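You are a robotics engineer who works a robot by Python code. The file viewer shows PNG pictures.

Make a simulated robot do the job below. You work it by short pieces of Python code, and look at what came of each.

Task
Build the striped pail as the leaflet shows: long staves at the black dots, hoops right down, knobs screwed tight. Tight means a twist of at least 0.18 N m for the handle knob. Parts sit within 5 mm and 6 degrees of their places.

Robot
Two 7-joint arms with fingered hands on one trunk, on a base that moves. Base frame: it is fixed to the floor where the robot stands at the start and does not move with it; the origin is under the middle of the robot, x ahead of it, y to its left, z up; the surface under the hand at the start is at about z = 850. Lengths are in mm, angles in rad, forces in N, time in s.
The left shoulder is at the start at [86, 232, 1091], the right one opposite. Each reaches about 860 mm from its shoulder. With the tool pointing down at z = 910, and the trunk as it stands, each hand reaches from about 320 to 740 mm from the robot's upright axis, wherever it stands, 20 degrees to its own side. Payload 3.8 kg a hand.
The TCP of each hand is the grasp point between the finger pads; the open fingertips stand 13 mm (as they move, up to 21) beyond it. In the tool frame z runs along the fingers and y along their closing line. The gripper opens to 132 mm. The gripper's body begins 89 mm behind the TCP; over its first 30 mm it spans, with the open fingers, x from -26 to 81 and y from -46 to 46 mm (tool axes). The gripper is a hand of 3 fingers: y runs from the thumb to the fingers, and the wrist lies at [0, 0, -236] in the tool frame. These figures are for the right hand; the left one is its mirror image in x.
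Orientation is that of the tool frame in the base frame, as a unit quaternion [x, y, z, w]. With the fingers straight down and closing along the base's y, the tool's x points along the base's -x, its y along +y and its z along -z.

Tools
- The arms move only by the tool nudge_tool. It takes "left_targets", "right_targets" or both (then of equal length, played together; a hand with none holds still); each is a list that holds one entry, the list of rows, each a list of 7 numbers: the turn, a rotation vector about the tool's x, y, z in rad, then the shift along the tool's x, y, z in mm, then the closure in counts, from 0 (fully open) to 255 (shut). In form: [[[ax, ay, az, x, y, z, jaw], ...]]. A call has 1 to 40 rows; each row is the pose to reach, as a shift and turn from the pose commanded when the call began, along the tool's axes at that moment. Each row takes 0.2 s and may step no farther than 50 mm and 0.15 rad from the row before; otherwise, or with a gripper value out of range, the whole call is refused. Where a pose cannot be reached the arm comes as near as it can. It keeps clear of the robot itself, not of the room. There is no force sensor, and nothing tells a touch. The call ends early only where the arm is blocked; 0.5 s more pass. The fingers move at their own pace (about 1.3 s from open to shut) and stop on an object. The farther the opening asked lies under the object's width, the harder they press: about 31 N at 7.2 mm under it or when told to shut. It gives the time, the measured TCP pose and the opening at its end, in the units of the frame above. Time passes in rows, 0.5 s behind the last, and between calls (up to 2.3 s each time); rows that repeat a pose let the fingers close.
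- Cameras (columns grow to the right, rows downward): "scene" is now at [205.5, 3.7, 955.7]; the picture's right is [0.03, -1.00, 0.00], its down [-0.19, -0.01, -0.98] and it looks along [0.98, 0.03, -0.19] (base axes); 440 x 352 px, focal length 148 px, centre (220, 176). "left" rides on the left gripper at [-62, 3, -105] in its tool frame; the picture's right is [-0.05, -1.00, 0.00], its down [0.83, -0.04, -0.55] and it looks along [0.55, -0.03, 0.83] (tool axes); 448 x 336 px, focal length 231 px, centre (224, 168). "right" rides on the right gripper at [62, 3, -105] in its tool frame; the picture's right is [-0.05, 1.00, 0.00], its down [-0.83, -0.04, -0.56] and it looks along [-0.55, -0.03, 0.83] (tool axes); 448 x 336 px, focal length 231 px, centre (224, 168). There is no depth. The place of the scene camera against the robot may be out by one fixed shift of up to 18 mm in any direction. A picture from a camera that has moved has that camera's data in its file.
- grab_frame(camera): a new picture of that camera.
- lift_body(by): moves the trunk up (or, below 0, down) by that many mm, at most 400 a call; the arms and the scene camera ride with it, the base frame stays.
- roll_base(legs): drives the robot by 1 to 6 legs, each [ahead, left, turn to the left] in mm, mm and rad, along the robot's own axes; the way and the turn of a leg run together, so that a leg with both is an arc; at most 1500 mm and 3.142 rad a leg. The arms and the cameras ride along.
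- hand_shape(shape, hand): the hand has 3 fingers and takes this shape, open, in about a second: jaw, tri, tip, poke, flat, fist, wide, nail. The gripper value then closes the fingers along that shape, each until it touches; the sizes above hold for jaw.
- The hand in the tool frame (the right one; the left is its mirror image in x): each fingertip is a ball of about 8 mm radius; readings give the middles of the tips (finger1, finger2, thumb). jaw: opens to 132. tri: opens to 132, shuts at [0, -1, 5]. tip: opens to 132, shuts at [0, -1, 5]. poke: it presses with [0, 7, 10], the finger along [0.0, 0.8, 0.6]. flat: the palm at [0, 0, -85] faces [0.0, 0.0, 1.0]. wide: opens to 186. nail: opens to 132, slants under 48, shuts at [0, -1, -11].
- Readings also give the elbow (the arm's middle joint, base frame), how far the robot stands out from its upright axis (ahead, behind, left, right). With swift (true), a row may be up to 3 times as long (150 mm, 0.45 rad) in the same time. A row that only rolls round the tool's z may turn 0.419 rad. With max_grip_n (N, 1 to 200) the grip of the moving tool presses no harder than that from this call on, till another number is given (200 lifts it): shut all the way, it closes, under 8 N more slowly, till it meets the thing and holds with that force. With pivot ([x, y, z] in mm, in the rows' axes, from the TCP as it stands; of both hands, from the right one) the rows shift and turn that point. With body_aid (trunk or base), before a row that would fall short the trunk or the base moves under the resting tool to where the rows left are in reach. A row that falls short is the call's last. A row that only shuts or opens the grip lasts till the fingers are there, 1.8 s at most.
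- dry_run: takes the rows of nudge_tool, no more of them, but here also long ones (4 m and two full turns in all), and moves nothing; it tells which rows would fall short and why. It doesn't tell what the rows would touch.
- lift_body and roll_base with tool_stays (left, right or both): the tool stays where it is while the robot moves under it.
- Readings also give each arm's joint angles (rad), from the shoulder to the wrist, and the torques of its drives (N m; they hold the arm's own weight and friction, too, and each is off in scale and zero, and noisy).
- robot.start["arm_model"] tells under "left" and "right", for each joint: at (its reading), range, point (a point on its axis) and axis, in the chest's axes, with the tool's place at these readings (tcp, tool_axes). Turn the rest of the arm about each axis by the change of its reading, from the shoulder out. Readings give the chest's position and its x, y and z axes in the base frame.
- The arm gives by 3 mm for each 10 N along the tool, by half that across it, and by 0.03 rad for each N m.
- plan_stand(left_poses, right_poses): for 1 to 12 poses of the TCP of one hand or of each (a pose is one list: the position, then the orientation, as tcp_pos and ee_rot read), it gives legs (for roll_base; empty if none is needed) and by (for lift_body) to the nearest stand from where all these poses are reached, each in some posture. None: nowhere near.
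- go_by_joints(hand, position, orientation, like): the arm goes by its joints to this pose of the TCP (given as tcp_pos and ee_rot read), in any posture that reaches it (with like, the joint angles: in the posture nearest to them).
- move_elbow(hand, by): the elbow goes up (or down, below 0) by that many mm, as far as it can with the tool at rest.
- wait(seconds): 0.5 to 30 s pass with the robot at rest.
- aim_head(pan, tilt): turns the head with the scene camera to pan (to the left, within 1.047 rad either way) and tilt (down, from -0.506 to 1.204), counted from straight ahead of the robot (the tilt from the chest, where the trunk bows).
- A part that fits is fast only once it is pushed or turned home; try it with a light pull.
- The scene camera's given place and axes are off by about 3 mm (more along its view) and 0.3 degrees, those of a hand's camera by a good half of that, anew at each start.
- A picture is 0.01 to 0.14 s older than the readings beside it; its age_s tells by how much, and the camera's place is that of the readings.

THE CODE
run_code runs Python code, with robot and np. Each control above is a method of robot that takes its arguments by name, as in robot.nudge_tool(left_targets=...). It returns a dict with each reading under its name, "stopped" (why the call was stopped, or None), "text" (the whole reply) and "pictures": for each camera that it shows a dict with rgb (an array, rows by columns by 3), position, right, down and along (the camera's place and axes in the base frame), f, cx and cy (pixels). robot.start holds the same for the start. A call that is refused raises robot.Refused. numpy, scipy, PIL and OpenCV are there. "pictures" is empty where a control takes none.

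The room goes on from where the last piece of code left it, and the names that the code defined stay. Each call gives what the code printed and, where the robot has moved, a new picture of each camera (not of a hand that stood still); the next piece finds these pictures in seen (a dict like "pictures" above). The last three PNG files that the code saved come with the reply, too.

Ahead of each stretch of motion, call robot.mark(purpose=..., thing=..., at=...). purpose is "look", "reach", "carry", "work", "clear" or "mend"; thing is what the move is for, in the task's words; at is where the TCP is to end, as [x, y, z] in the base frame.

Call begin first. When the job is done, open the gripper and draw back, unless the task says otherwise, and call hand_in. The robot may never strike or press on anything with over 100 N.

Request:
begin()

```text
The code runs in /workdir/runs/start0.
clock: 0.0
left_tcp_pos: [459.5, 354.9, 1123.6]
left_ee_rot: [0.0, 1.0, 0.0, 0.001]
left_opening: 132.0
left_shape: jaw
left_fingertips: [[-12.2, 74.2, 4.7], [12.2, 73.6, 5.8], [0.4, -74.5, 3.8]]
left_joint angles: [2.478, 1.58, -1.415, 1.595, -1.141, 2.011, -0.93]
left_joint torques: [14.18, -1.55, 5.9, -4.25, -0.01, -0.04, 0.02]
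left_elbow: [230.0, 490.8, 1223.6]
right_tcp_pos: [434.4, -67.1, 1081.0]
right_ee_rot: [0.001, 1.0, 0.0, 0.001]
right_opening: 131.9
right_shape: jaw
right_fingertips: [[12.0, 73.7, 5.5], [-11.9, 73.5, 4.9], [-0.1, -74.8, 4.3]]
right_joint angles: [2.192, 0.873, -0.908, 1.724, 1.934, -2.011, -0.093]
right_joint torques: [11.27, 2.63, 6.36, -0.37, 0.26, 0.0, -0.16]
right_elbow: [380.7, -326.7, 1180.1]
trunk travel left (down, up): [-375.0, 107.0]
robot x, y, heading: [0.1, -2.1, 0.002]
stands out: [546.0, 280.0, 560.0, 398.0]
chest position: [40.4, -0.6, 1072.5]
chest axes: [[0.8929, 0.0, -0.4503], [0.0, 1.0, 0.0], [0.4503, 0.0, 0.8929]]
head pan, tilt: [0.033, 0.187]
at 0 s; pictures: scene, right, left
```

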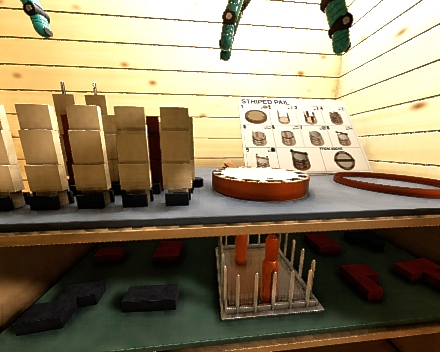

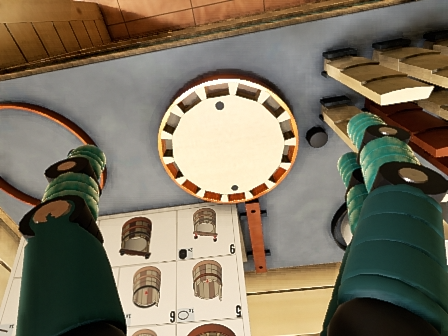

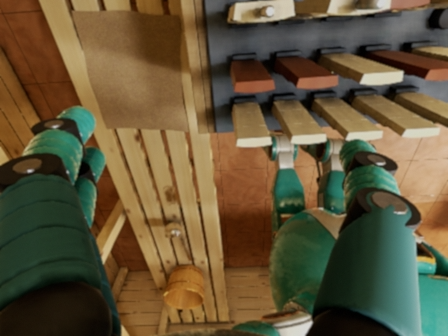

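```python
from PIL import Image
import cv2, os
print(os.getcwd())
S=robot.start
print({k:(v if k not in('pictures','text','arm_model') else '...') for k,v in S.items()})
print(S['arm_model'])
for c,p in S['pictures'].items():
    print(c,{k:v for k,v in p.items() if k!='rgb'})
def up(p,name,s=3,box=None):
    a=p['rgb'] if isinstance(p,dict) else p
    a=np.asarray(a).astype(np.uint8)
    if box: a=a[box[1]:box[3],box[0]:box[2]]
    Image.fromarray(a).resize((int(a.shape[1]*s),int(a.shape[0]*s)),Image.LANCZOS).save(name)
for c in ['scene','right','left']:
    up(S['pictures'][c],c+'.png',3)
```

```text
/workdir/runs/start0
{'stopped': None, 'text': '...', 'clock': 0.0, 'left_tcp_pos': [459.5, 354.9, 1123.6], 'left_ee_rot': [0.0, 1.0, 0.0, 0.001], 'left_opening': 132.0, 'left_shape': 'jaw', 'left_fingertips': [[-12.2, 74.2, 4.7], [12.2, 73.6, 5.8], [0.4, -74.5, 3.8]], 'left_joint angles': [2.478, 1.58, -1.415, 1.595, -1.141, 2.011, -0.93], 'left_joint torques': [14.18, -1.55, 5.9, -4.25, -0.01, -0.04, 0.02], 'left_elbow': [230.0, 490.8, 1223.6], 'right_tcp_pos': [434.4, -67.1, 1081.0], 'right_ee_rot': [0.001, 1.0, 0.0, 0.001], 'right_opening': 131.9, 'right_shape': 'jaw', 'right_fingertips': [[12.0, 73.7, 5.5], [-11.9, 73.5, 4.9], [-0.1, -74.8, 4.3]], 'right_joint angles': [2.192, 0.873, -0.908, 1.724, 1.934, -2.011, -0.093], 'right_joint torques': [11.27, 2.63, 6.36, -0.37, 0.26, 0.0, -0.16], 'right_elbow': [380.7, -326.7, 1180.1], 'trunk travel left (down, up)': [-375.0, 107.0], 'robot x, y, heading': [0.1, -2.1, 0.002], 'stands out': [546.0, 280.0, 560.0, 398.0], 'chest position': [40.4, -0.6, 1072.5], 'chest axes': [[0.8929, 0.0, -0.4503], [0.0, 1.0, 0.0], [0.4503, 0.0, 0.8929]], 'head pan, tilt': [0.033, 0.187], 'pictures': '...', 'arm_model': '...'}
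{'left': {'at': [2.47854, 1.57917, -1.41581, 1.59506, -1.1411, 2.00992, -0.92956], 'range': [[-1.15192, 2.96706], [-0.40143, 2.56563], [-2.56563, 2.56563], [0.03491, 2.51327], [-2.86234, 2.86234], [-2.00713, 2.00713], [-3.00197, 3.00197]], 'point': [[20.0, 173.9, 0.0], [32.6, 232.1, 34.8], [49.7, 314.2, 83.2], [103.2, 490.2, 217.2], [152.3, 463.4, 299.8], [244.6, 354.1, 442.9], [269.4, 354.1, 393.8]], 'axis': [[0.0, -0.9553, -0.2955], [-0.7881, -0.1819, 0.588], [-0.177, -0.848, -0.4995], [0.8697, 0.1029, -0.4828], [-0.4564, 0.5402, -0.707], [0.5332, 0.8022, 0.2687], [-0.4507, 0.0006, 0.8927]], 'slides': [False, False, False, False, False, False, False], 'tcp': [351.2, 354.0, 231.9], 'tool_axes': [[-0.8927, -0.0014, -0.4507], [-0.001, 1.0, -0.0011], [0.4507, -0.0006, -0.8927]]}, 'right': {'at': [2.19266, 0.87266, -0.90705, 1.72369, 1.934, -2.00992, -0.09233], 'range': [[-1.15192, 2.96706], [-0.40143, 2.56563], [-2.56563, 2.56563], [0.03491, 2.51327], [-2.86234, 2.86234], [-2.00713, 2.00713], [-3.00197, 3.00197]], 'point': [[20.0, -173.9, 0.0], [36.6, -233.4, 30.8], [102.7, -269.4, 91.6], [256.5, -328.4, 248.6], [265.4, -249.6, 309.2], [241.9, -67.4, 393.9], [266.7, -67.3, 344.8]], 'axis': [[0.0, -0.9553, 0.2955], [0.5825, -0.2402, -0.7765], [0.6832, -0.373, 0.6279], [-0.7302, -0.3629, 0.5789], [-0.1158, 0.9008, 0.4186], [0.8889, -0.0941, 0.4484], [0.4504, 0.0007, -0.8928]], 'slides': [False, False, False, False, False, False, False], 'tcp': [348.4, -67.2, 182.9], 'tool_axes': [[-0.8928, 0.0018, -0.4504], [0.0013, 1.0, 0.0015], [0.4504, 0.0007, -0.8928]]}}
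scene {'position': array([205.5,   3.7, 955.7]), 'right': array([ 0.0337, -0.9994,  0.    ]), 'down': array([-0.186 , -0.0063, -0.9825]), 'along': array([ 0.982 ,  0.0331, -0.1861]), 'f': 147.5, 'cx': 220.0, 'cy': 176.0, 'age_s': 0.016}
right {'position': array([ 373.2,  -64.3, 1185.3]), 'right': array([ 5.450e-02,  9.986e-01, -5.000e-04]), 'down': array([ 0.8299, -0.0449,  0.5561]), 'along': array([ 0.5552, -0.0307, -0.8312]), 'f': 231.3, 'cx': 224.0, 'cy': 168.0, 'age_s': 0.023}
left {'position': array([ 522.6,  358. , 1228.5]), 'right': array([ 0.0534, -0.9986,  0.0014]), 'down': array([-0.8306, -0.0436,  0.5552]), 'along': array([-0.5543, -0.0308, -0.8318]), 'f': 231.3, 'cx': 224.0, 'cy': 168.0, 'age_s': 0.018}
at 0 s; pictures: scene.png, right.png, left.png
```

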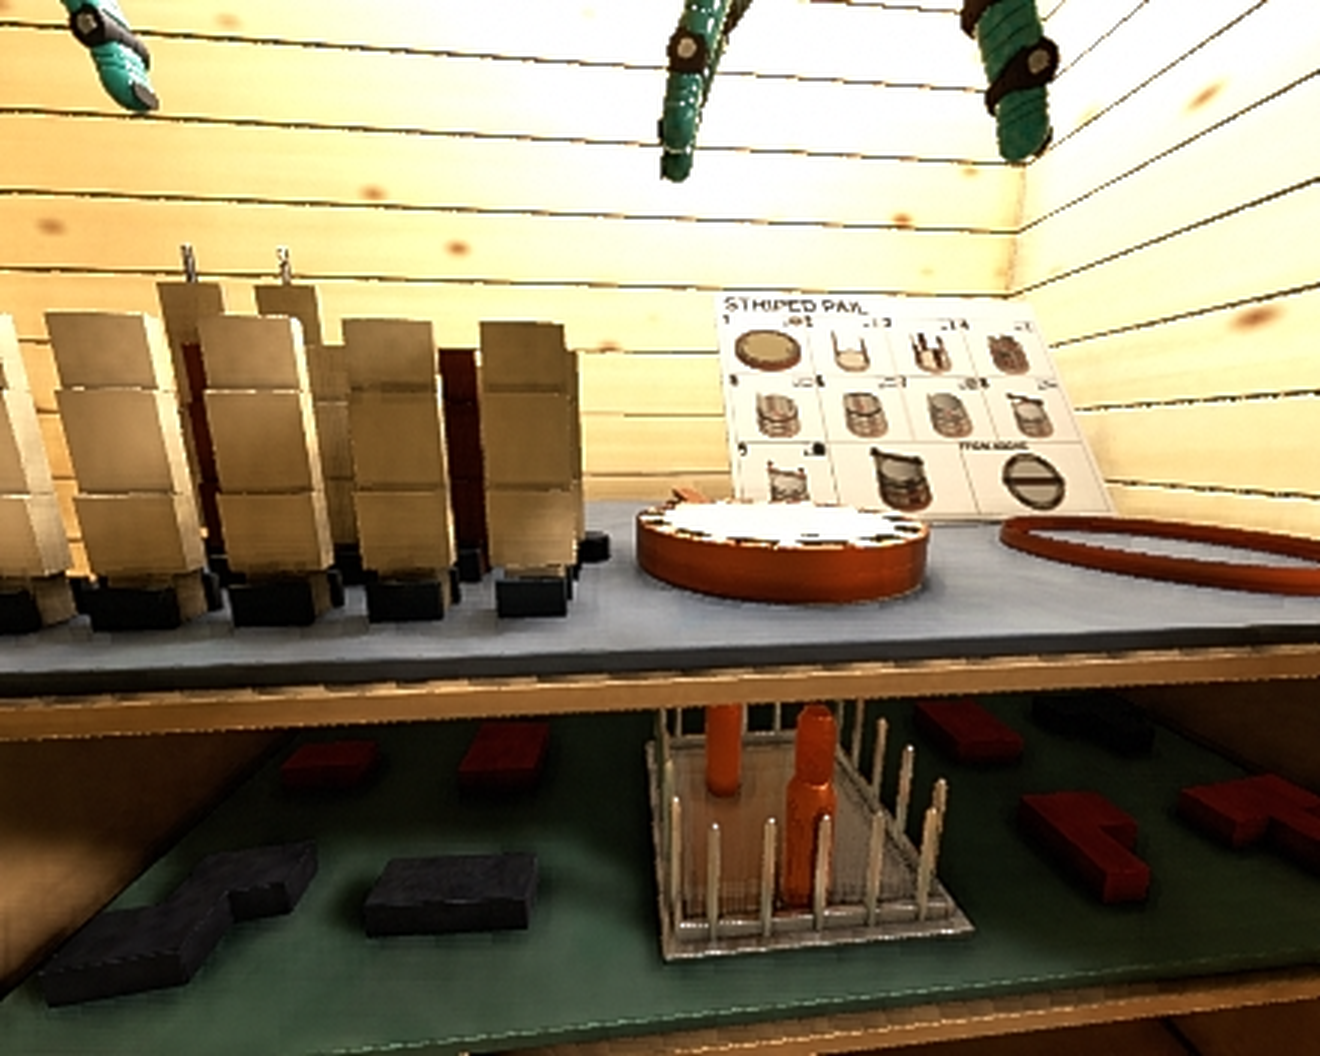

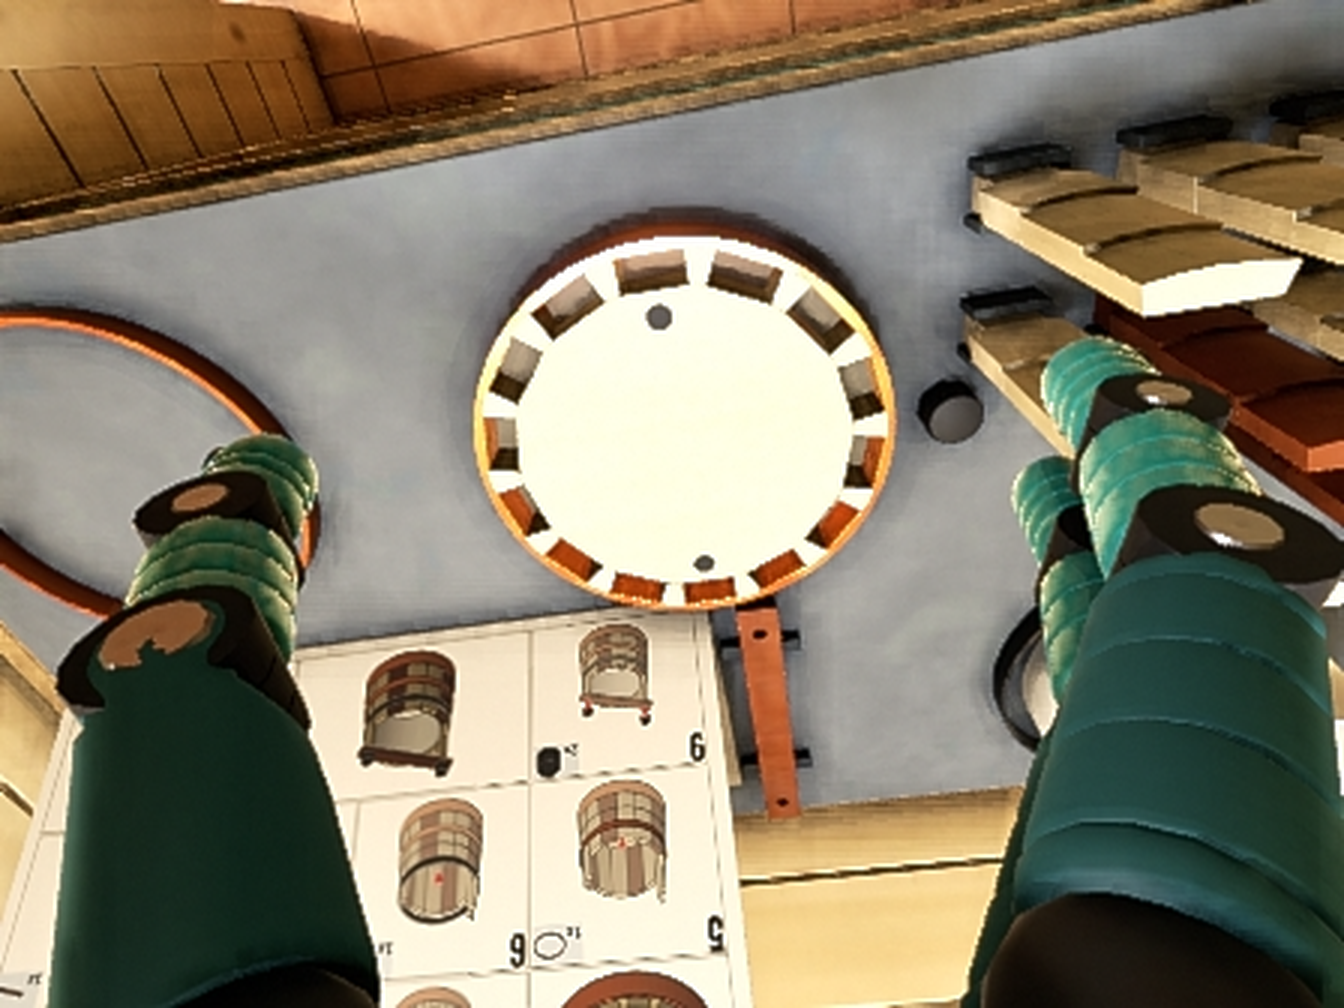

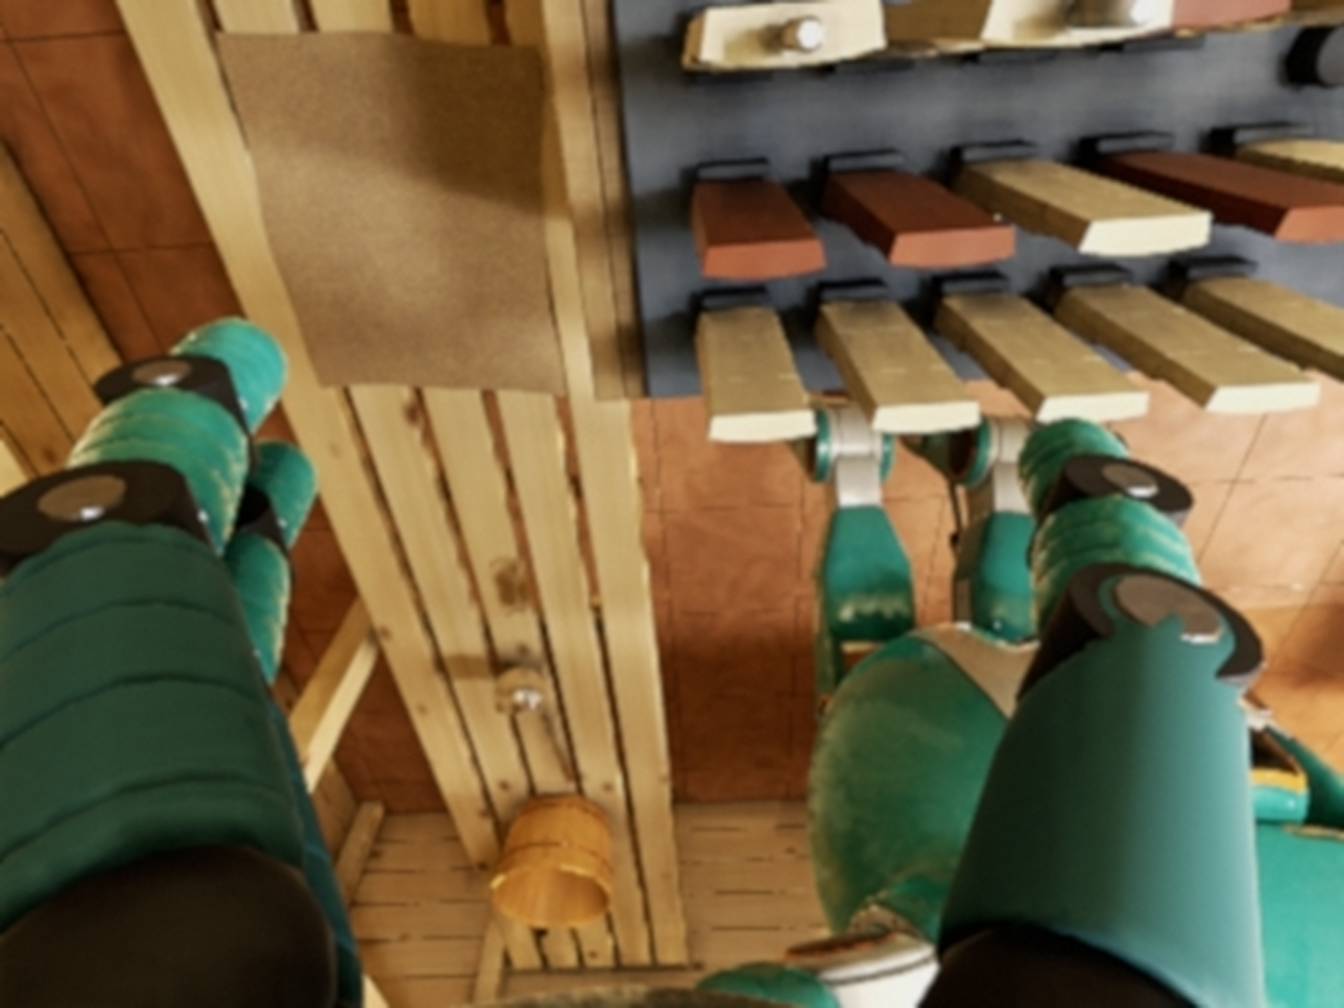

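```python
up(S['pictures']['scene'],'a.png',8,(230,90,380,180))
a=np.rot90(S['pictures']['right']['rgb'],2)
up(a,'b.png',6,(190,0,400,150))
up(S['pictures']['scene'],'c.png',6,(0,70,220,220))
```

```text
at 0 s; pictures: a.png, b.png, c.png
```

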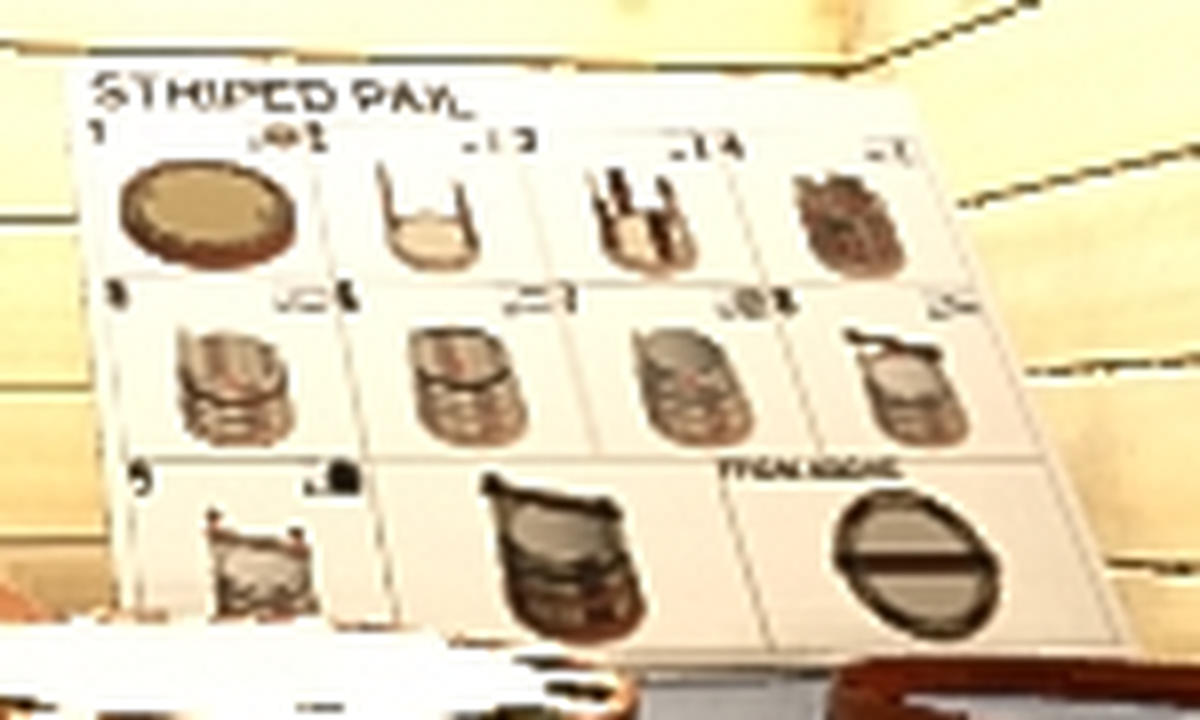

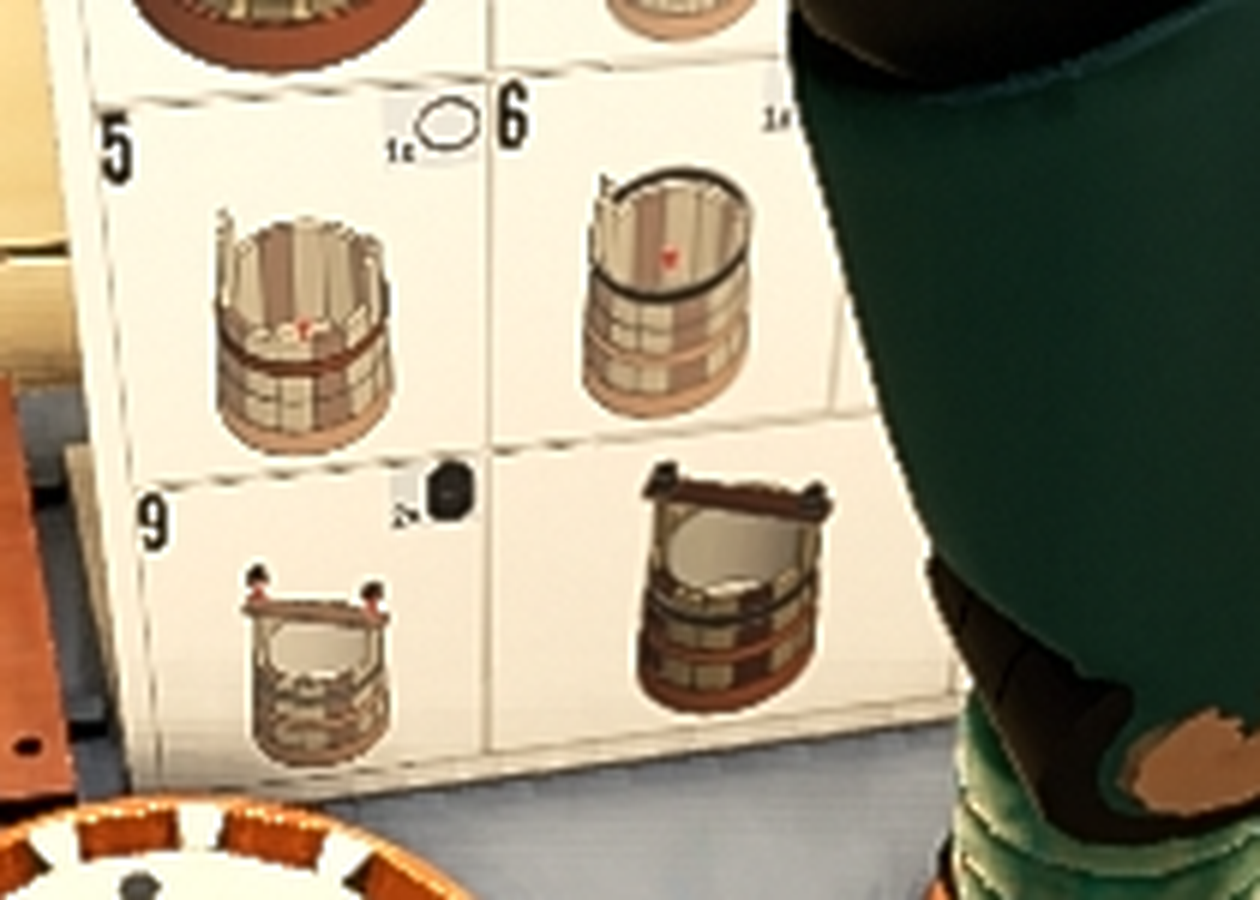

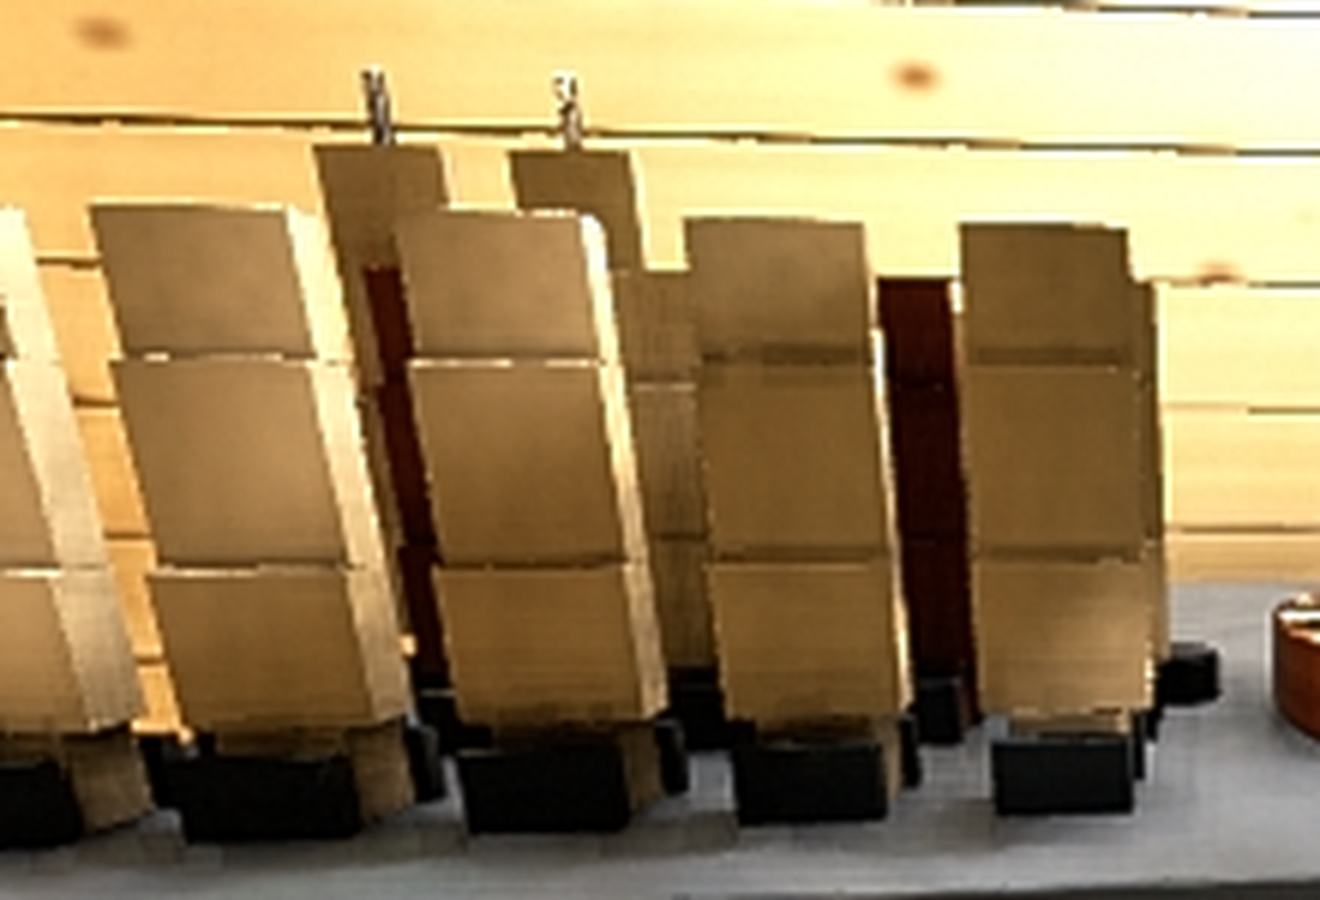

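```python
from scipy.spatial.transform import Rotation as Rot
from PIL import ImageDraw
np.set_printoptions(precision=2,suppress=True,linewidth=160)
def ray(p,u,v):
    d=np.array(p['along'])+(u-p['cx'])/p['f']*np.array(p['right'])+(v-p['cy'])/p['f']*np.array(p['down'])
    return d/np.linalg.norm(d)
def hit(p,u,v,z):
    d=ray(p,u,v); o=np.array(p['position']); return o+d*(z-o[2])/d[2]
def proj(p,X):
    X=np.asarray(X,float)-np.array(p['position'])
    w=X@np.array(p['along'])
    return np.stack([p['cx']+p['f']*(X@np.array(p['right']))/w,p['cy']+p['f']*(X@np.array(p['down']))/w],-1)
def tri(obs):
    A=np.zeros((3,3));b=np.zeros(3)
    for p,u,v in obs:
        d=ray(p,u,v);M=np.eye(3)-np.outer(d,d);A+=M;b+=M@np.array(p['position'])
    X=np.linalg.solve(A,b)
    return X,[np.round(proj(p,X)-[u,v],1) for p,u,v in obs]
def topdown(p,z,x0,x1,y0,y1,s=2,name=None,grid=50):
    # image up = +x, left = +y
    H=int((x1-x0)*s);W=int((y1-y0)*s)
    xs=x1-(np.arange(H)+.5)/s; ys=y1-(np.arange(W)+.5)/s
    X=np.stack([np.repeat(xs[:,None],W,1),np.repeat(ys[None],H,0),np.full((H,W),z)],-1)
    uv=proj(p,X).astype(np.float32)-0.5
    w=(X-np.array(p['position']))@np.array(p['along'])
    im=cv2.remap(np.asarray(p['rgb']).astype(np.uint8),uv[...,0],uv[...,1],cv2.INTER_CUBIC)
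    im[w<=0]=0
    I=Image.fromarray(im);D=ImageDraw.Draw(I)
    if grid:
        for x in np.arange(np.ceil(x0/grid)*grid,x1,grid):
            D.line([(0,(x1-x)*s),(W,(x1-x)*s)],fill=(0,255,255),width=1);D.text((2,(x1-x)*s),str(int(x)),fill=(255,0,255))
        for y in np.arange(np.ceil(y0/grid)*grid,y1,grid):
            D.line([((y1-y)*s,0),((y1-y)*s,H)],fill=(0,255,255),width=1);D.text(((y1-y)*s+2,2),str(int(y)),fill=(255,0,255))
    if name:I.save(name)
    return I
P0=S['pictures']
topdown(P0['right'],850,280,800,-450,250,2,'a.png')
topdown(P0['left'],850,250,650,50,550,2,'b.png')
```

```text
at 0 s; pictures: a.png, b.png
```

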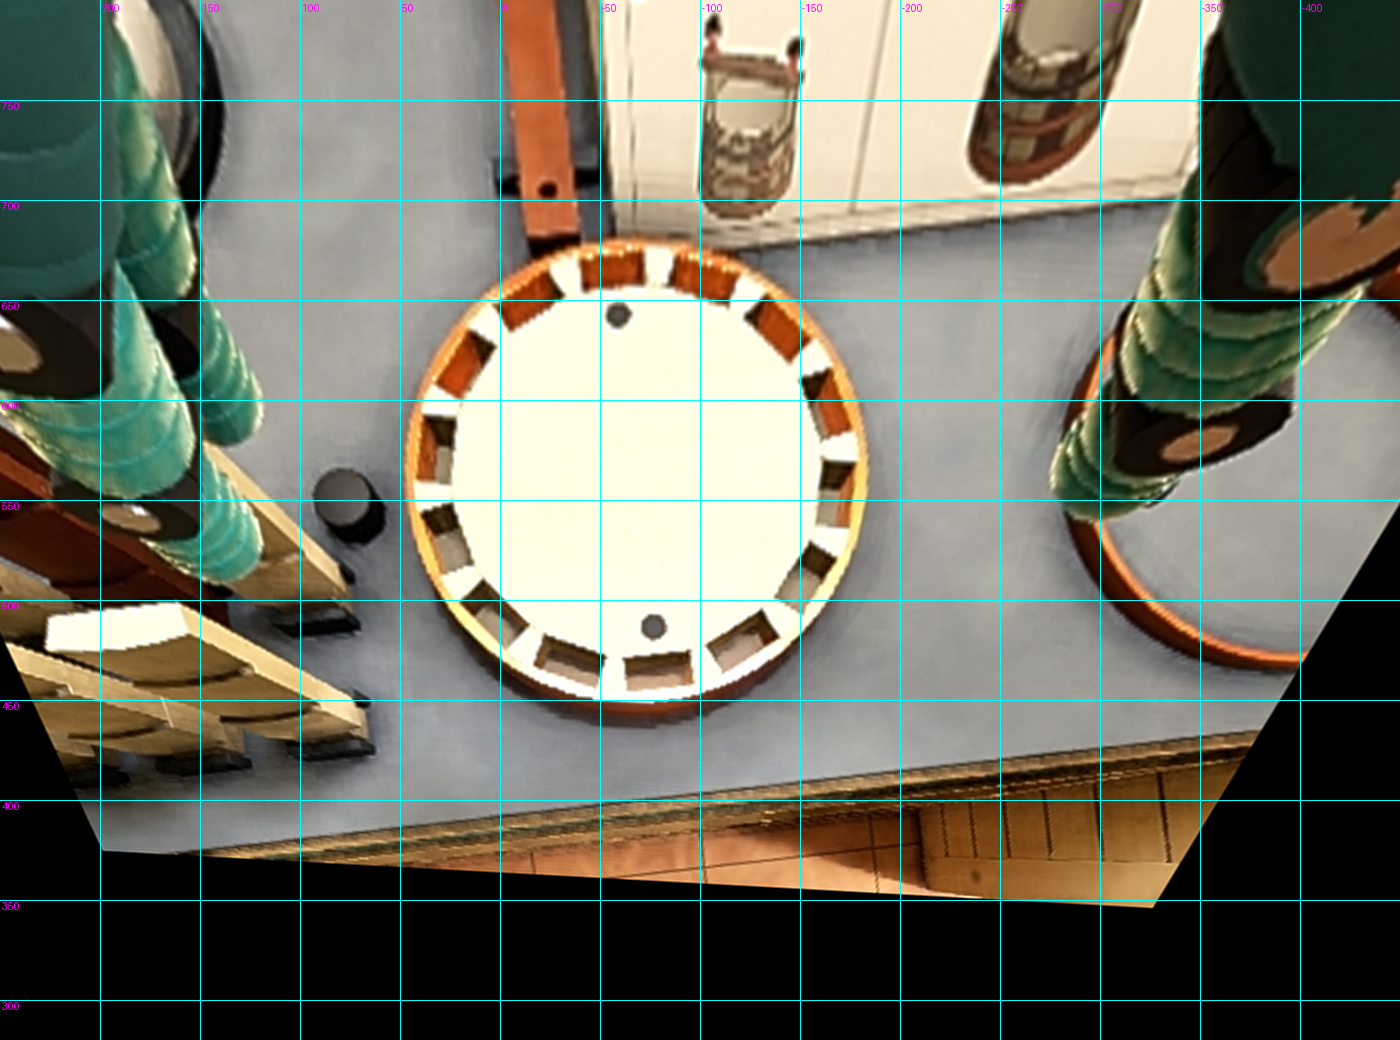

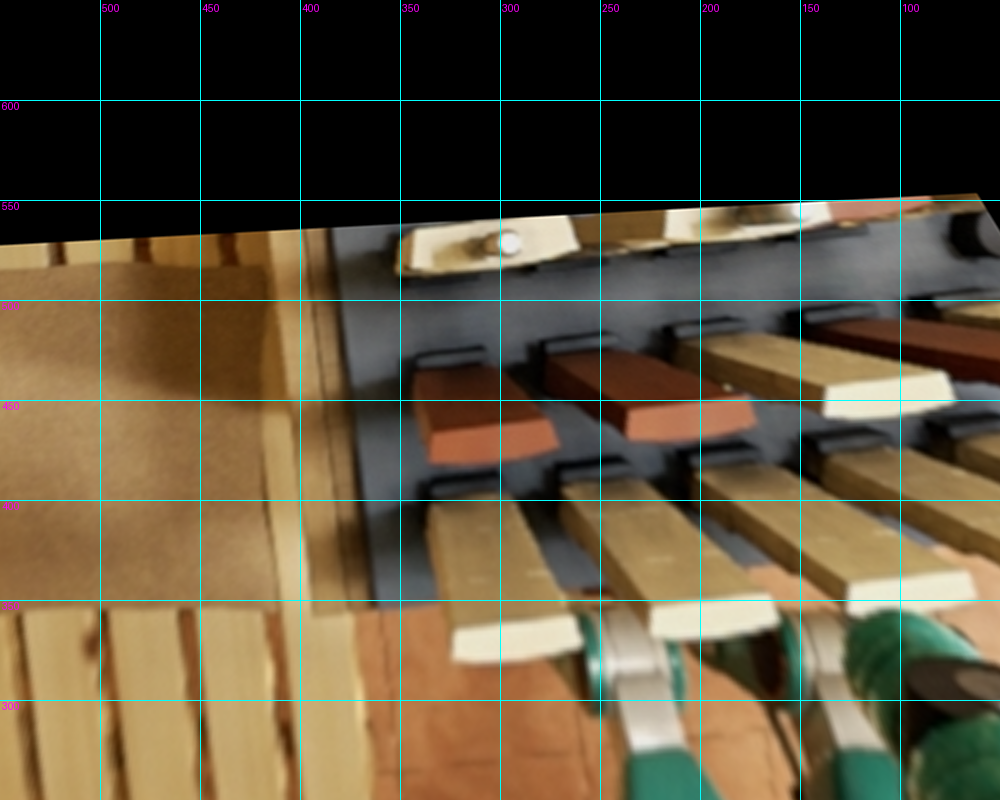

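```python
def show(r,keys=None):
    for k,v in r.items():
        if k in('pictures','text','arm_model'):continue
        if keys and not any(q in k for q in keys):continue
        print(k,v)
robot.mark(purpose="look",thing="pail parts and leaflet",at=[434,-67,1186])
r=robot.lift_body(by=105)
show(r)
R=r
```

```text
stopped None
clock 1.8
left_tcp_pos [460.9, 353.7, 1225.1]
left_ee_rot [0.0, 1.0, -0.002, -0.002]
left_opening 132.0
left_shape jaw
left_fingertips [[-12.2, 74.2, 4.7], [12.2, 73.6, 5.8], [0.4, -74.5, 3.8]]
left_joint angles [1.93, 1.342, -1.218, 1.361, -1.257, 2.004, -1.038]
left_joint torques [18.88, 1.78, 6.26, -3.12, 0.1, 0.09, 0.05]
left_elbow [215.9, 465.9, 1331.1]
right_tcp_pos [436.1, -66.9, 1183.0]
right_ee_rot [0.0, 1.0, 0.001, -0.003]
right_opening 131.9
right_shape jaw
right_fingertips [[12.0, 73.7, 5.5], [-11.9, 73.5, 4.9], [-0.1, -74.8, 4.3]]
right_joint angles [1.836, 0.726, -0.911, 1.504, 1.803, -2.009, -0.302]
right_joint torques [12.04, 3.53, 6.98, 0.35, 0.34, -0.01, -0.1]
right_elbow [329.2, -314.8, 1287.0]
trunk travel left (down, up) [-480.0, 2.0]
robot x, y, heading [0.2, -2.1, 0.002]
stands out [548.0, 280.0, 532.0, 387.0]
chest position [-15.6, 0.4, 1180.7]
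chest axes [[0.9911, -0.0001, -0.1335], [0.0, 1.0, -0.0001], [0.1335, 0.0001, 0.9911]]
head pan, tilt [0.033, 0.187]
at 2 s; pictures: scene, right, left
```

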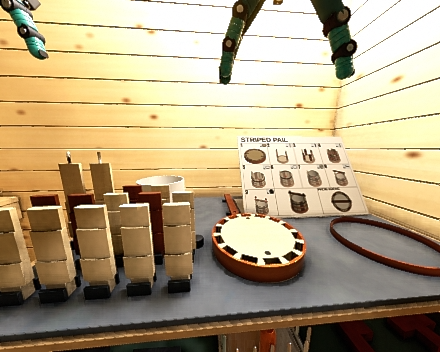

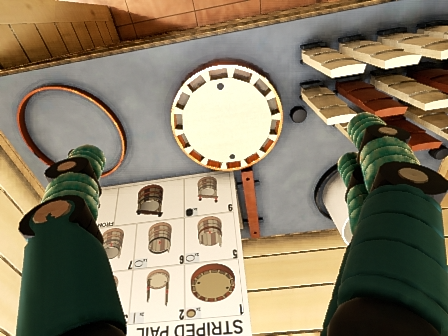

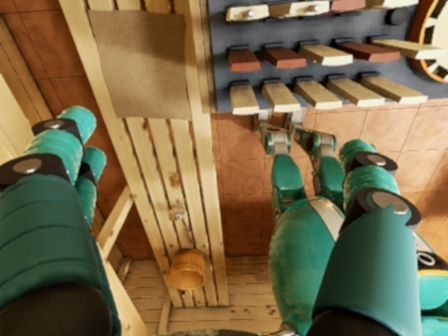

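```python
P1=dict(seen)
for c,p in P1.items():
    print(c,{k:v for k,v in p.items() if k!='rgb'})
up(P1['scene'],'a.png',3.2,(0,110,440,340))
up(np.rot90(P1['right']['rgb'],2),'b.png',3)
up(P1['left'],'c.png',5.5,(200,0,448,130))
```

```text
scene {'position': array([ 219.9,    3.8, 1093. ]), 'right': array([ 0.03, -1.  ,  0.  ]), 'down': array([-0.19, -0.01, -0.98]), 'along': array([ 0.98,  0.03, -0.19]), 'f': 147.5, 'cx': 220.0, 'cy': 176.0, 'age_s': 0.031}
right {'position': array([ 375.1,  -64.7, 1288.6]), 'right': array([0.05, 1.  , 0.  ]), 'down': array([ 0.83, -0.04,  0.55]), 'along': array([ 0.55, -0.03, -0.84]), 'f': 231.3, 'cx': 224.0, 'cy': 168.0, 'age_s': 0.038}
left {'position': array([ 524.7,  356.3, 1329.6]), 'right': array([ 0.05, -1.  ,  0.  ]), 'down': array([-0.83, -0.04,  0.56]), 'along': array([-0.56, -0.03, -0.83]), 'f': 231.3, 'cx': 224.0, 'cy': 168.0, 'age_s': 0.033}
at 2 s; pictures: a.png, b.png, c.png
```

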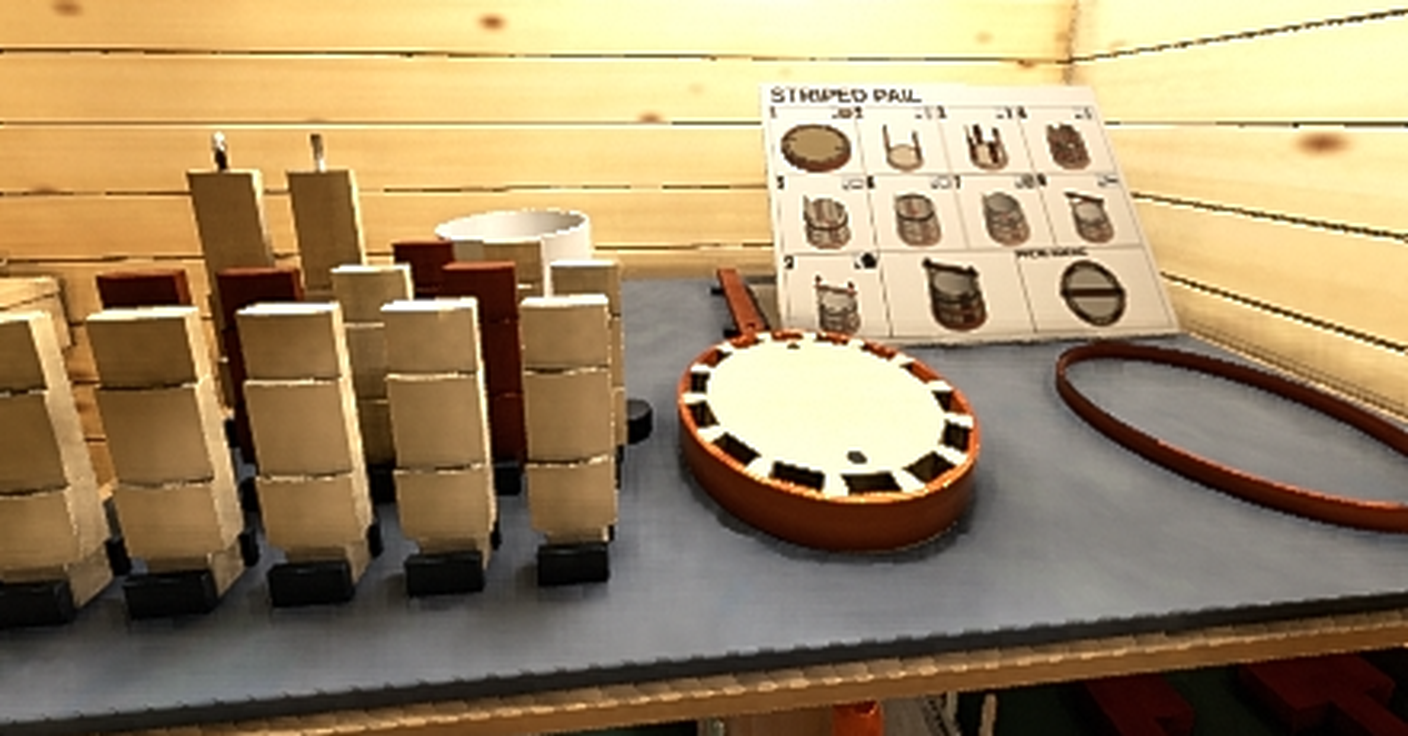

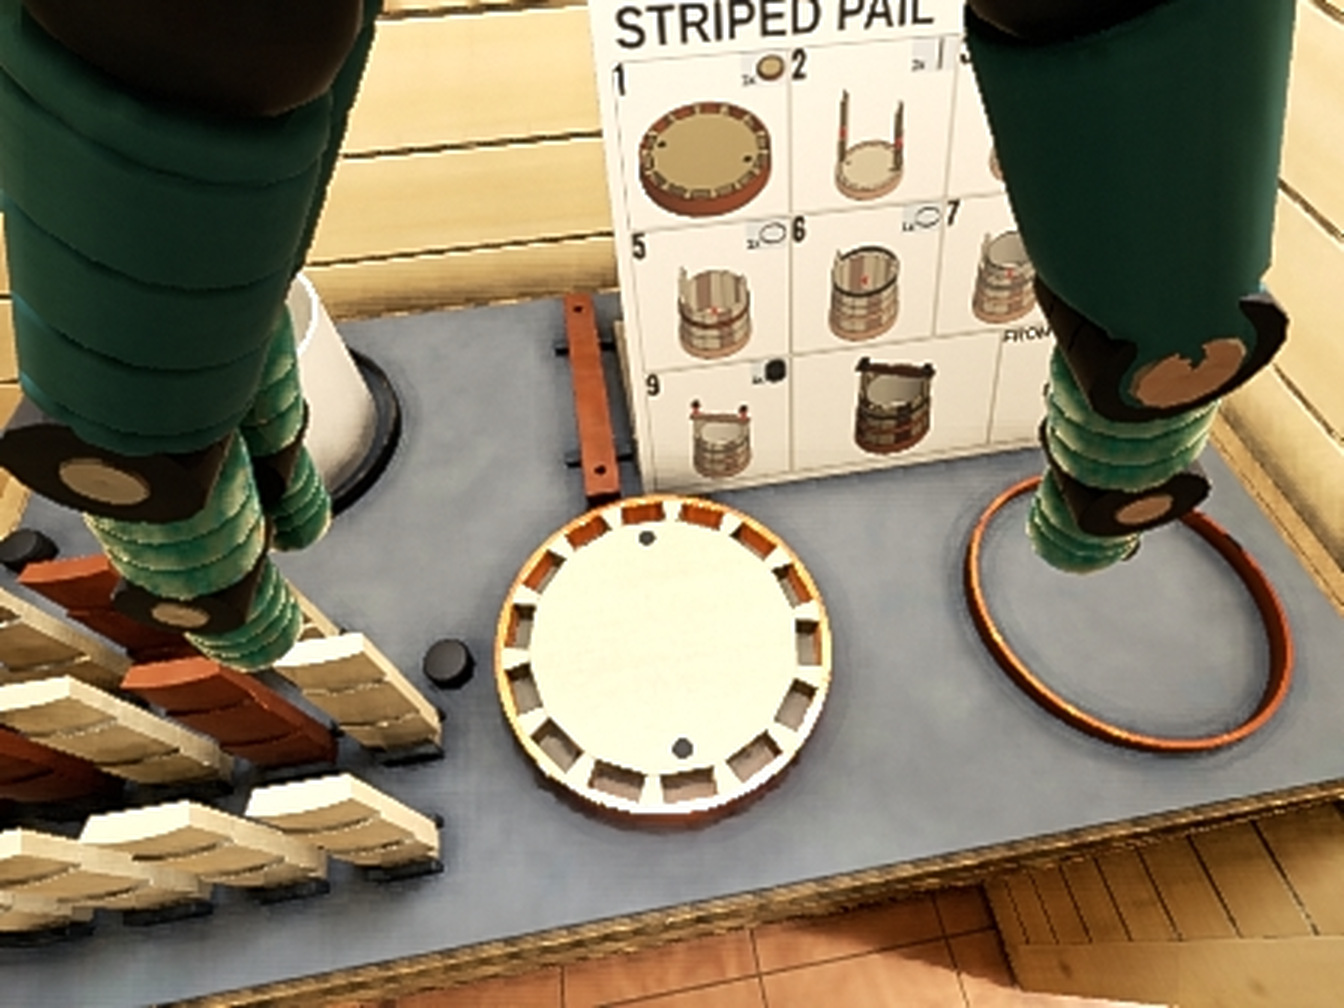

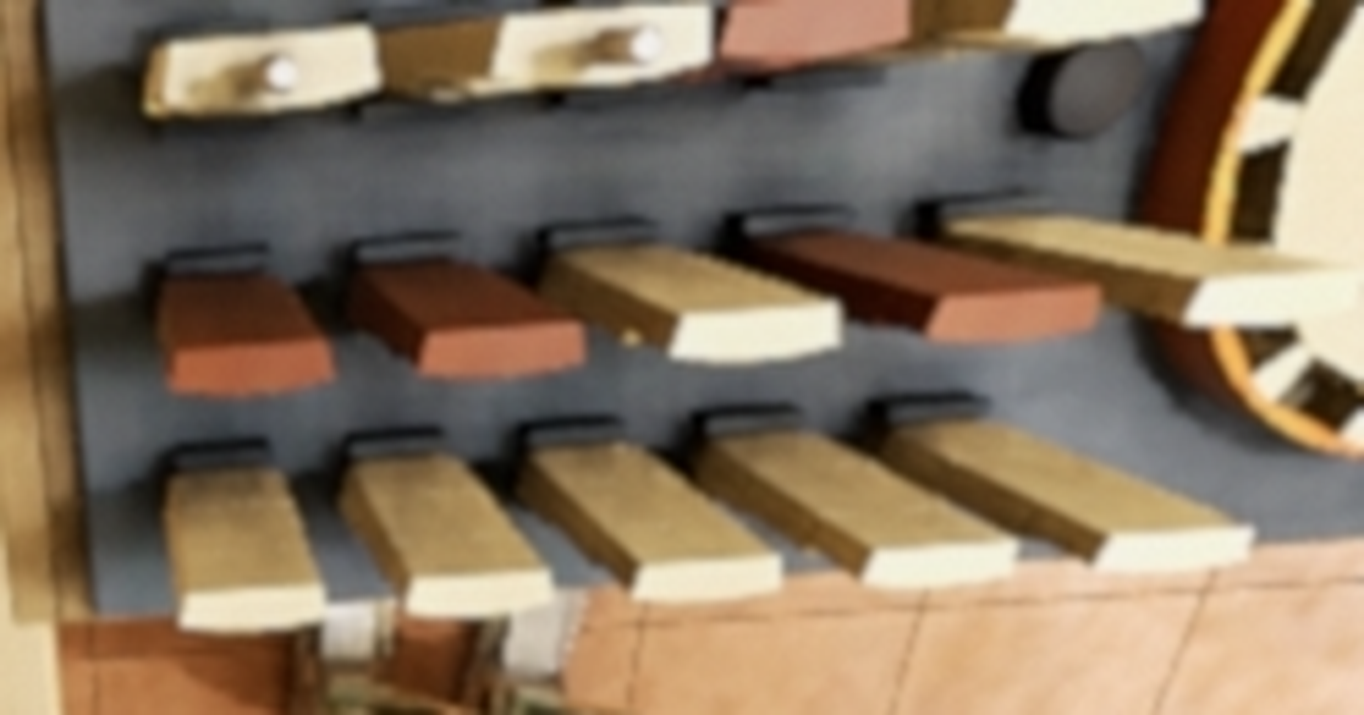

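```python
AM=S['arm_model']
def chest(r):
    return np.array(r['chest position']),np.array(r['chest axes']).T
def fk(hand,q,r=None,full=False):
    m=AM[hand];T=np.eye(4);pts=[];axs=[]
    for i in range(7):
        a=np.array(m['axis'][i]);a=a/np.linalg.norm(a);p=np.array(m['point'][i])
        pts.append(T[:3,:3]@p+T[:3,3]);axs.append(T[:3,:3]@a)
        Ri=Rot.from_rotvec(a*(q[i]-m['at'][i])).as_matrix()
        Ti=np.eye(4);Ti[:3,:3]=Ri;Ti[:3,3]=p-Ri@p
        T=T@Ti
    p=T[:3,:3]@np.array(m['tcp'])+T[:3,3];Rm=T[:3,:3]@np.array(m['tool_axes']).T
    c,C=chest(r if r is not None else R)
    p=C@p+c;Rm=C@Rm
    if full: return p,Rm,np.array(pts)@C.T+c,np.array(axs)@C.T
    return p,Rm
for h in ['left','right']:
    p,Rm,pts,_=fk(h,R[h+'_joint angles'],R,True)
    print(p,R[h+'_tcp_pos'],Rot.from_matrix(Rm).as_quat());print(pts)
# dots of base
def r180(u,v,s=3): return 448-u/s,336-v/s
print('near dot',tri([(P0['right'],659/3,317/3),(P1['right'],*r180(682,748))]), tri([(P0['right'],659/3,317/3),(P1['right'],*r180(682,748)),(P1['scene'],856/3.2,110+457/3.2)]))
print('far dot',tri([(P0['right'],704/3,563/3),(P1['right'],*r180(646,538))]),tri([(P0['right'],704/3,563/3),(P1['right'],*r180(646,538)),(P1['scene'],794/3.2,110+346/3.2)]))
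print('leaf TL',tri([(P0['scene'],714/3,293/3),(P1['scene'],759/3.2,110+85/3.2)]))
print('leaf TR',tri([(P0['scene'],1030/3,300/3),(P1['scene'],1090/3.2,110+86/3.2)]))
print('leaf BR',tri([(P0['scene'],1117/3,516/3),(P1['scene'],1181/3.2,110+333/3.2)]))
print('leaf 5',tri([(P0['right'],716/3,933/3),(P1['right'],*r180(639,246)),(P1['scene'],781/3.2,110+183/3.2)]))
print('leaf 1',tri([(P1['right'],*r180(620,82)),(P1['scene'],774/3.2,110+113/3.2)]))
print('leaf 9',tri([(P0['right'],697/3,747/3),(P1['right'],*r180(653,385)),(P1['scene'],790/3.2,110+263/3.2)]))
print('leaf 7',tri([(P1['right'],*r180(953,212)),(P1['scene'],960/3.2,110+182/3.2)]))
```

```text
[ 460.1   354.97 1223.83] [460.9, 353.7, 1225.1] [-0.  1. -0. -0.]
[[   4.22  174.3  1178.01]
 [  26.68  235.14 1201.49]
 [  77.48  309.91 1236.17]
 [ 216.27  465.54 1327.34]
 [ 301.97  448.17 1375.38]
 [ 460.67  355.65 1460.24]
 [ 460.53  355.52 1405.23]]
[ 435.16  -67.07 1181.78] [436.1, -66.9, 1183.0] [-0.  1.  0. -0.]
[[   4.22 -173.5  1178.05]
 [  27.01 -234.93 1199.76]
 [ 115.83 -266.22 1222.02]
 [ 329.13 -313.25 1285.92]
 [ 381.73 -242.23 1332.3 ]
 [ 436.67  -67.49 1418.14]
 [ 436.34  -67.34 1363.13]]
near dot (array([476.59, -75.6 , 878.57]), [array([0.3, 0. ]), array([-0.2, -0. ])]) (array([470.61, -75.92, 897.93]), [array([-0.5,  0.5]), array([-0.8, -0.7]), array([-1.1, -0.3])])
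far dot (array([613.31, -59.38, 885.71]), [array([ 0.3, -0. ]), array([-0.3, -0. ])]) (array([602.24, -60.19, 901.68]), [array([-0. ,  0.8]), array([-0.6, -0.7]), array([-0.4,  0. ])])
leaf TL (array([ 781.77,  -41.14, 1133.99]), [array([-0.2,  0. ]), array([ 0.2, -0. ])])
leaf TR (array([ 825.39, -444.01, 1135.08]), [array([-0.1,  0. ]), array([ 0.1, -0. ])])
leaf BR (array([ 686.77, -467.58,  880.58]), [array([0.3, 0. ]), array([-0.3, -0.1])])
leaf 5 (array([ 730.51,  -62.66, 1026.05]), [array([0.2, 2.4]), array([-0. , -1.1]), array([0. , 0.4])])
leaf 1 (array([ 768.87,  -56.85, 1102.33]), [array([-0.2, -0.1]), array([-0.1, -0. ])])
leaf 9 (array([690.88, -68.4 , 948.98]), [array([-0.1,  1.1]), array([-0.3, -0.7]), array([-0.2,  0.1])])
leaf 7 (array([ 755.58, -262.3 , 1026.26]), [array([-1.6, -0.4]), array([-0.9, -0. ])])
at 2 s; pictures: none, as the robot has not moved
```

```python
L1=lambda u,v:(P1['left'],200+u/5.5,v/5.5)
R1=lambda u,v:(P1['right'],*r180(u,v))
R0=lambda u,v:(P0['right'],u/3,v/3)
L0=lambda u,v:(P0['left'],u/3,v/3)
S1=lambda u,v:(P1['scene'],u/3.2,110+v/3.2)
S0=lambda u,v:(P0['scene'],u/3,v/3)
print('knob',tri([R0(950,415),R1(447,660),L1(1090,88)]))
print('r1c5',tri([R0(1217,287),R1(300,797),L1(1176,548)]), tri([S0(522,322),S1(565,300)]))
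print('r1c4',tri([R1(140,823),L1(940,562),L0(1262,397)]))
print('r2c5',tri([R1(320,650),L1(1280,292)]))
print('r2c4',tri([R1(170,674),L1(1015,315)]))
print('r2c3',tri([R1(35,693),L1(758,335),L0(1142,232)]))
print('bolt1',tri([L0(800,35),L1(282,74)]),tri([S0(186,245),S1(218,133)]))
print('bolt2',tri([L0(1135,10),L1(647,45)]),tri([S0(283,248),S1(315,135)]))
up(P1['left'],'a.png',3)
```

```text
knob (array([536.29,  66.49, 874.19]), [array([0.9, 0.5]), array([-0.5, -1. ]), array([ 0.5, -0.8])])
r1c5 (array([ 435.45,   77.15, 1000.43]), [array([0.4, 0. ]), array([-0.3, -0. ]), array([-0.1, -0. ])]) (array([ 424.37,   75.31, 1011.78]), [array([0.2, 0. ]), array([-0.2,  0. ])])
r1c4 (array([428.23, 137.53, 998.92]), [array([ 0.6, -1.1]), array([-0.8, -0.1]), array([ 2. , -0.8])])
r2c5 (array([ 495.75,   83.42, 1000.46]), [array([ 0.1, -0.2]), array([ 0.1, -0.2])])
r2c4 (array([ 487.73,  144.31, 1001.57]), [array([ 0. , -0.1]), array([ 0. , -0.1])])
r2c3 (array([481.17, 202.91, 996.89]), [array([ 1.4, -2.3]), array([-0.7, -1.4]), array([ 3.2, -1.1])])
bolt1 (array([525.74, 321.73, 992.8 ]), [array([0. , 0.2]), array([-0. , -0.2])]) (array([ 518.46,  328.76, 1085.55]), [array([0.3, 0.1]), array([-0.2,  0. ])])
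bolt2 (array([ 533.  ,  263.62, 1054.74]), [array([ 0. , -0.2]), array([-0. ,  0.1])]) (array([ 521.28,  266.05, 1084.23]), [array([-0.2, -0. ]), array([0.2, 0. ])])
at 2 s; pictures: a.png
```

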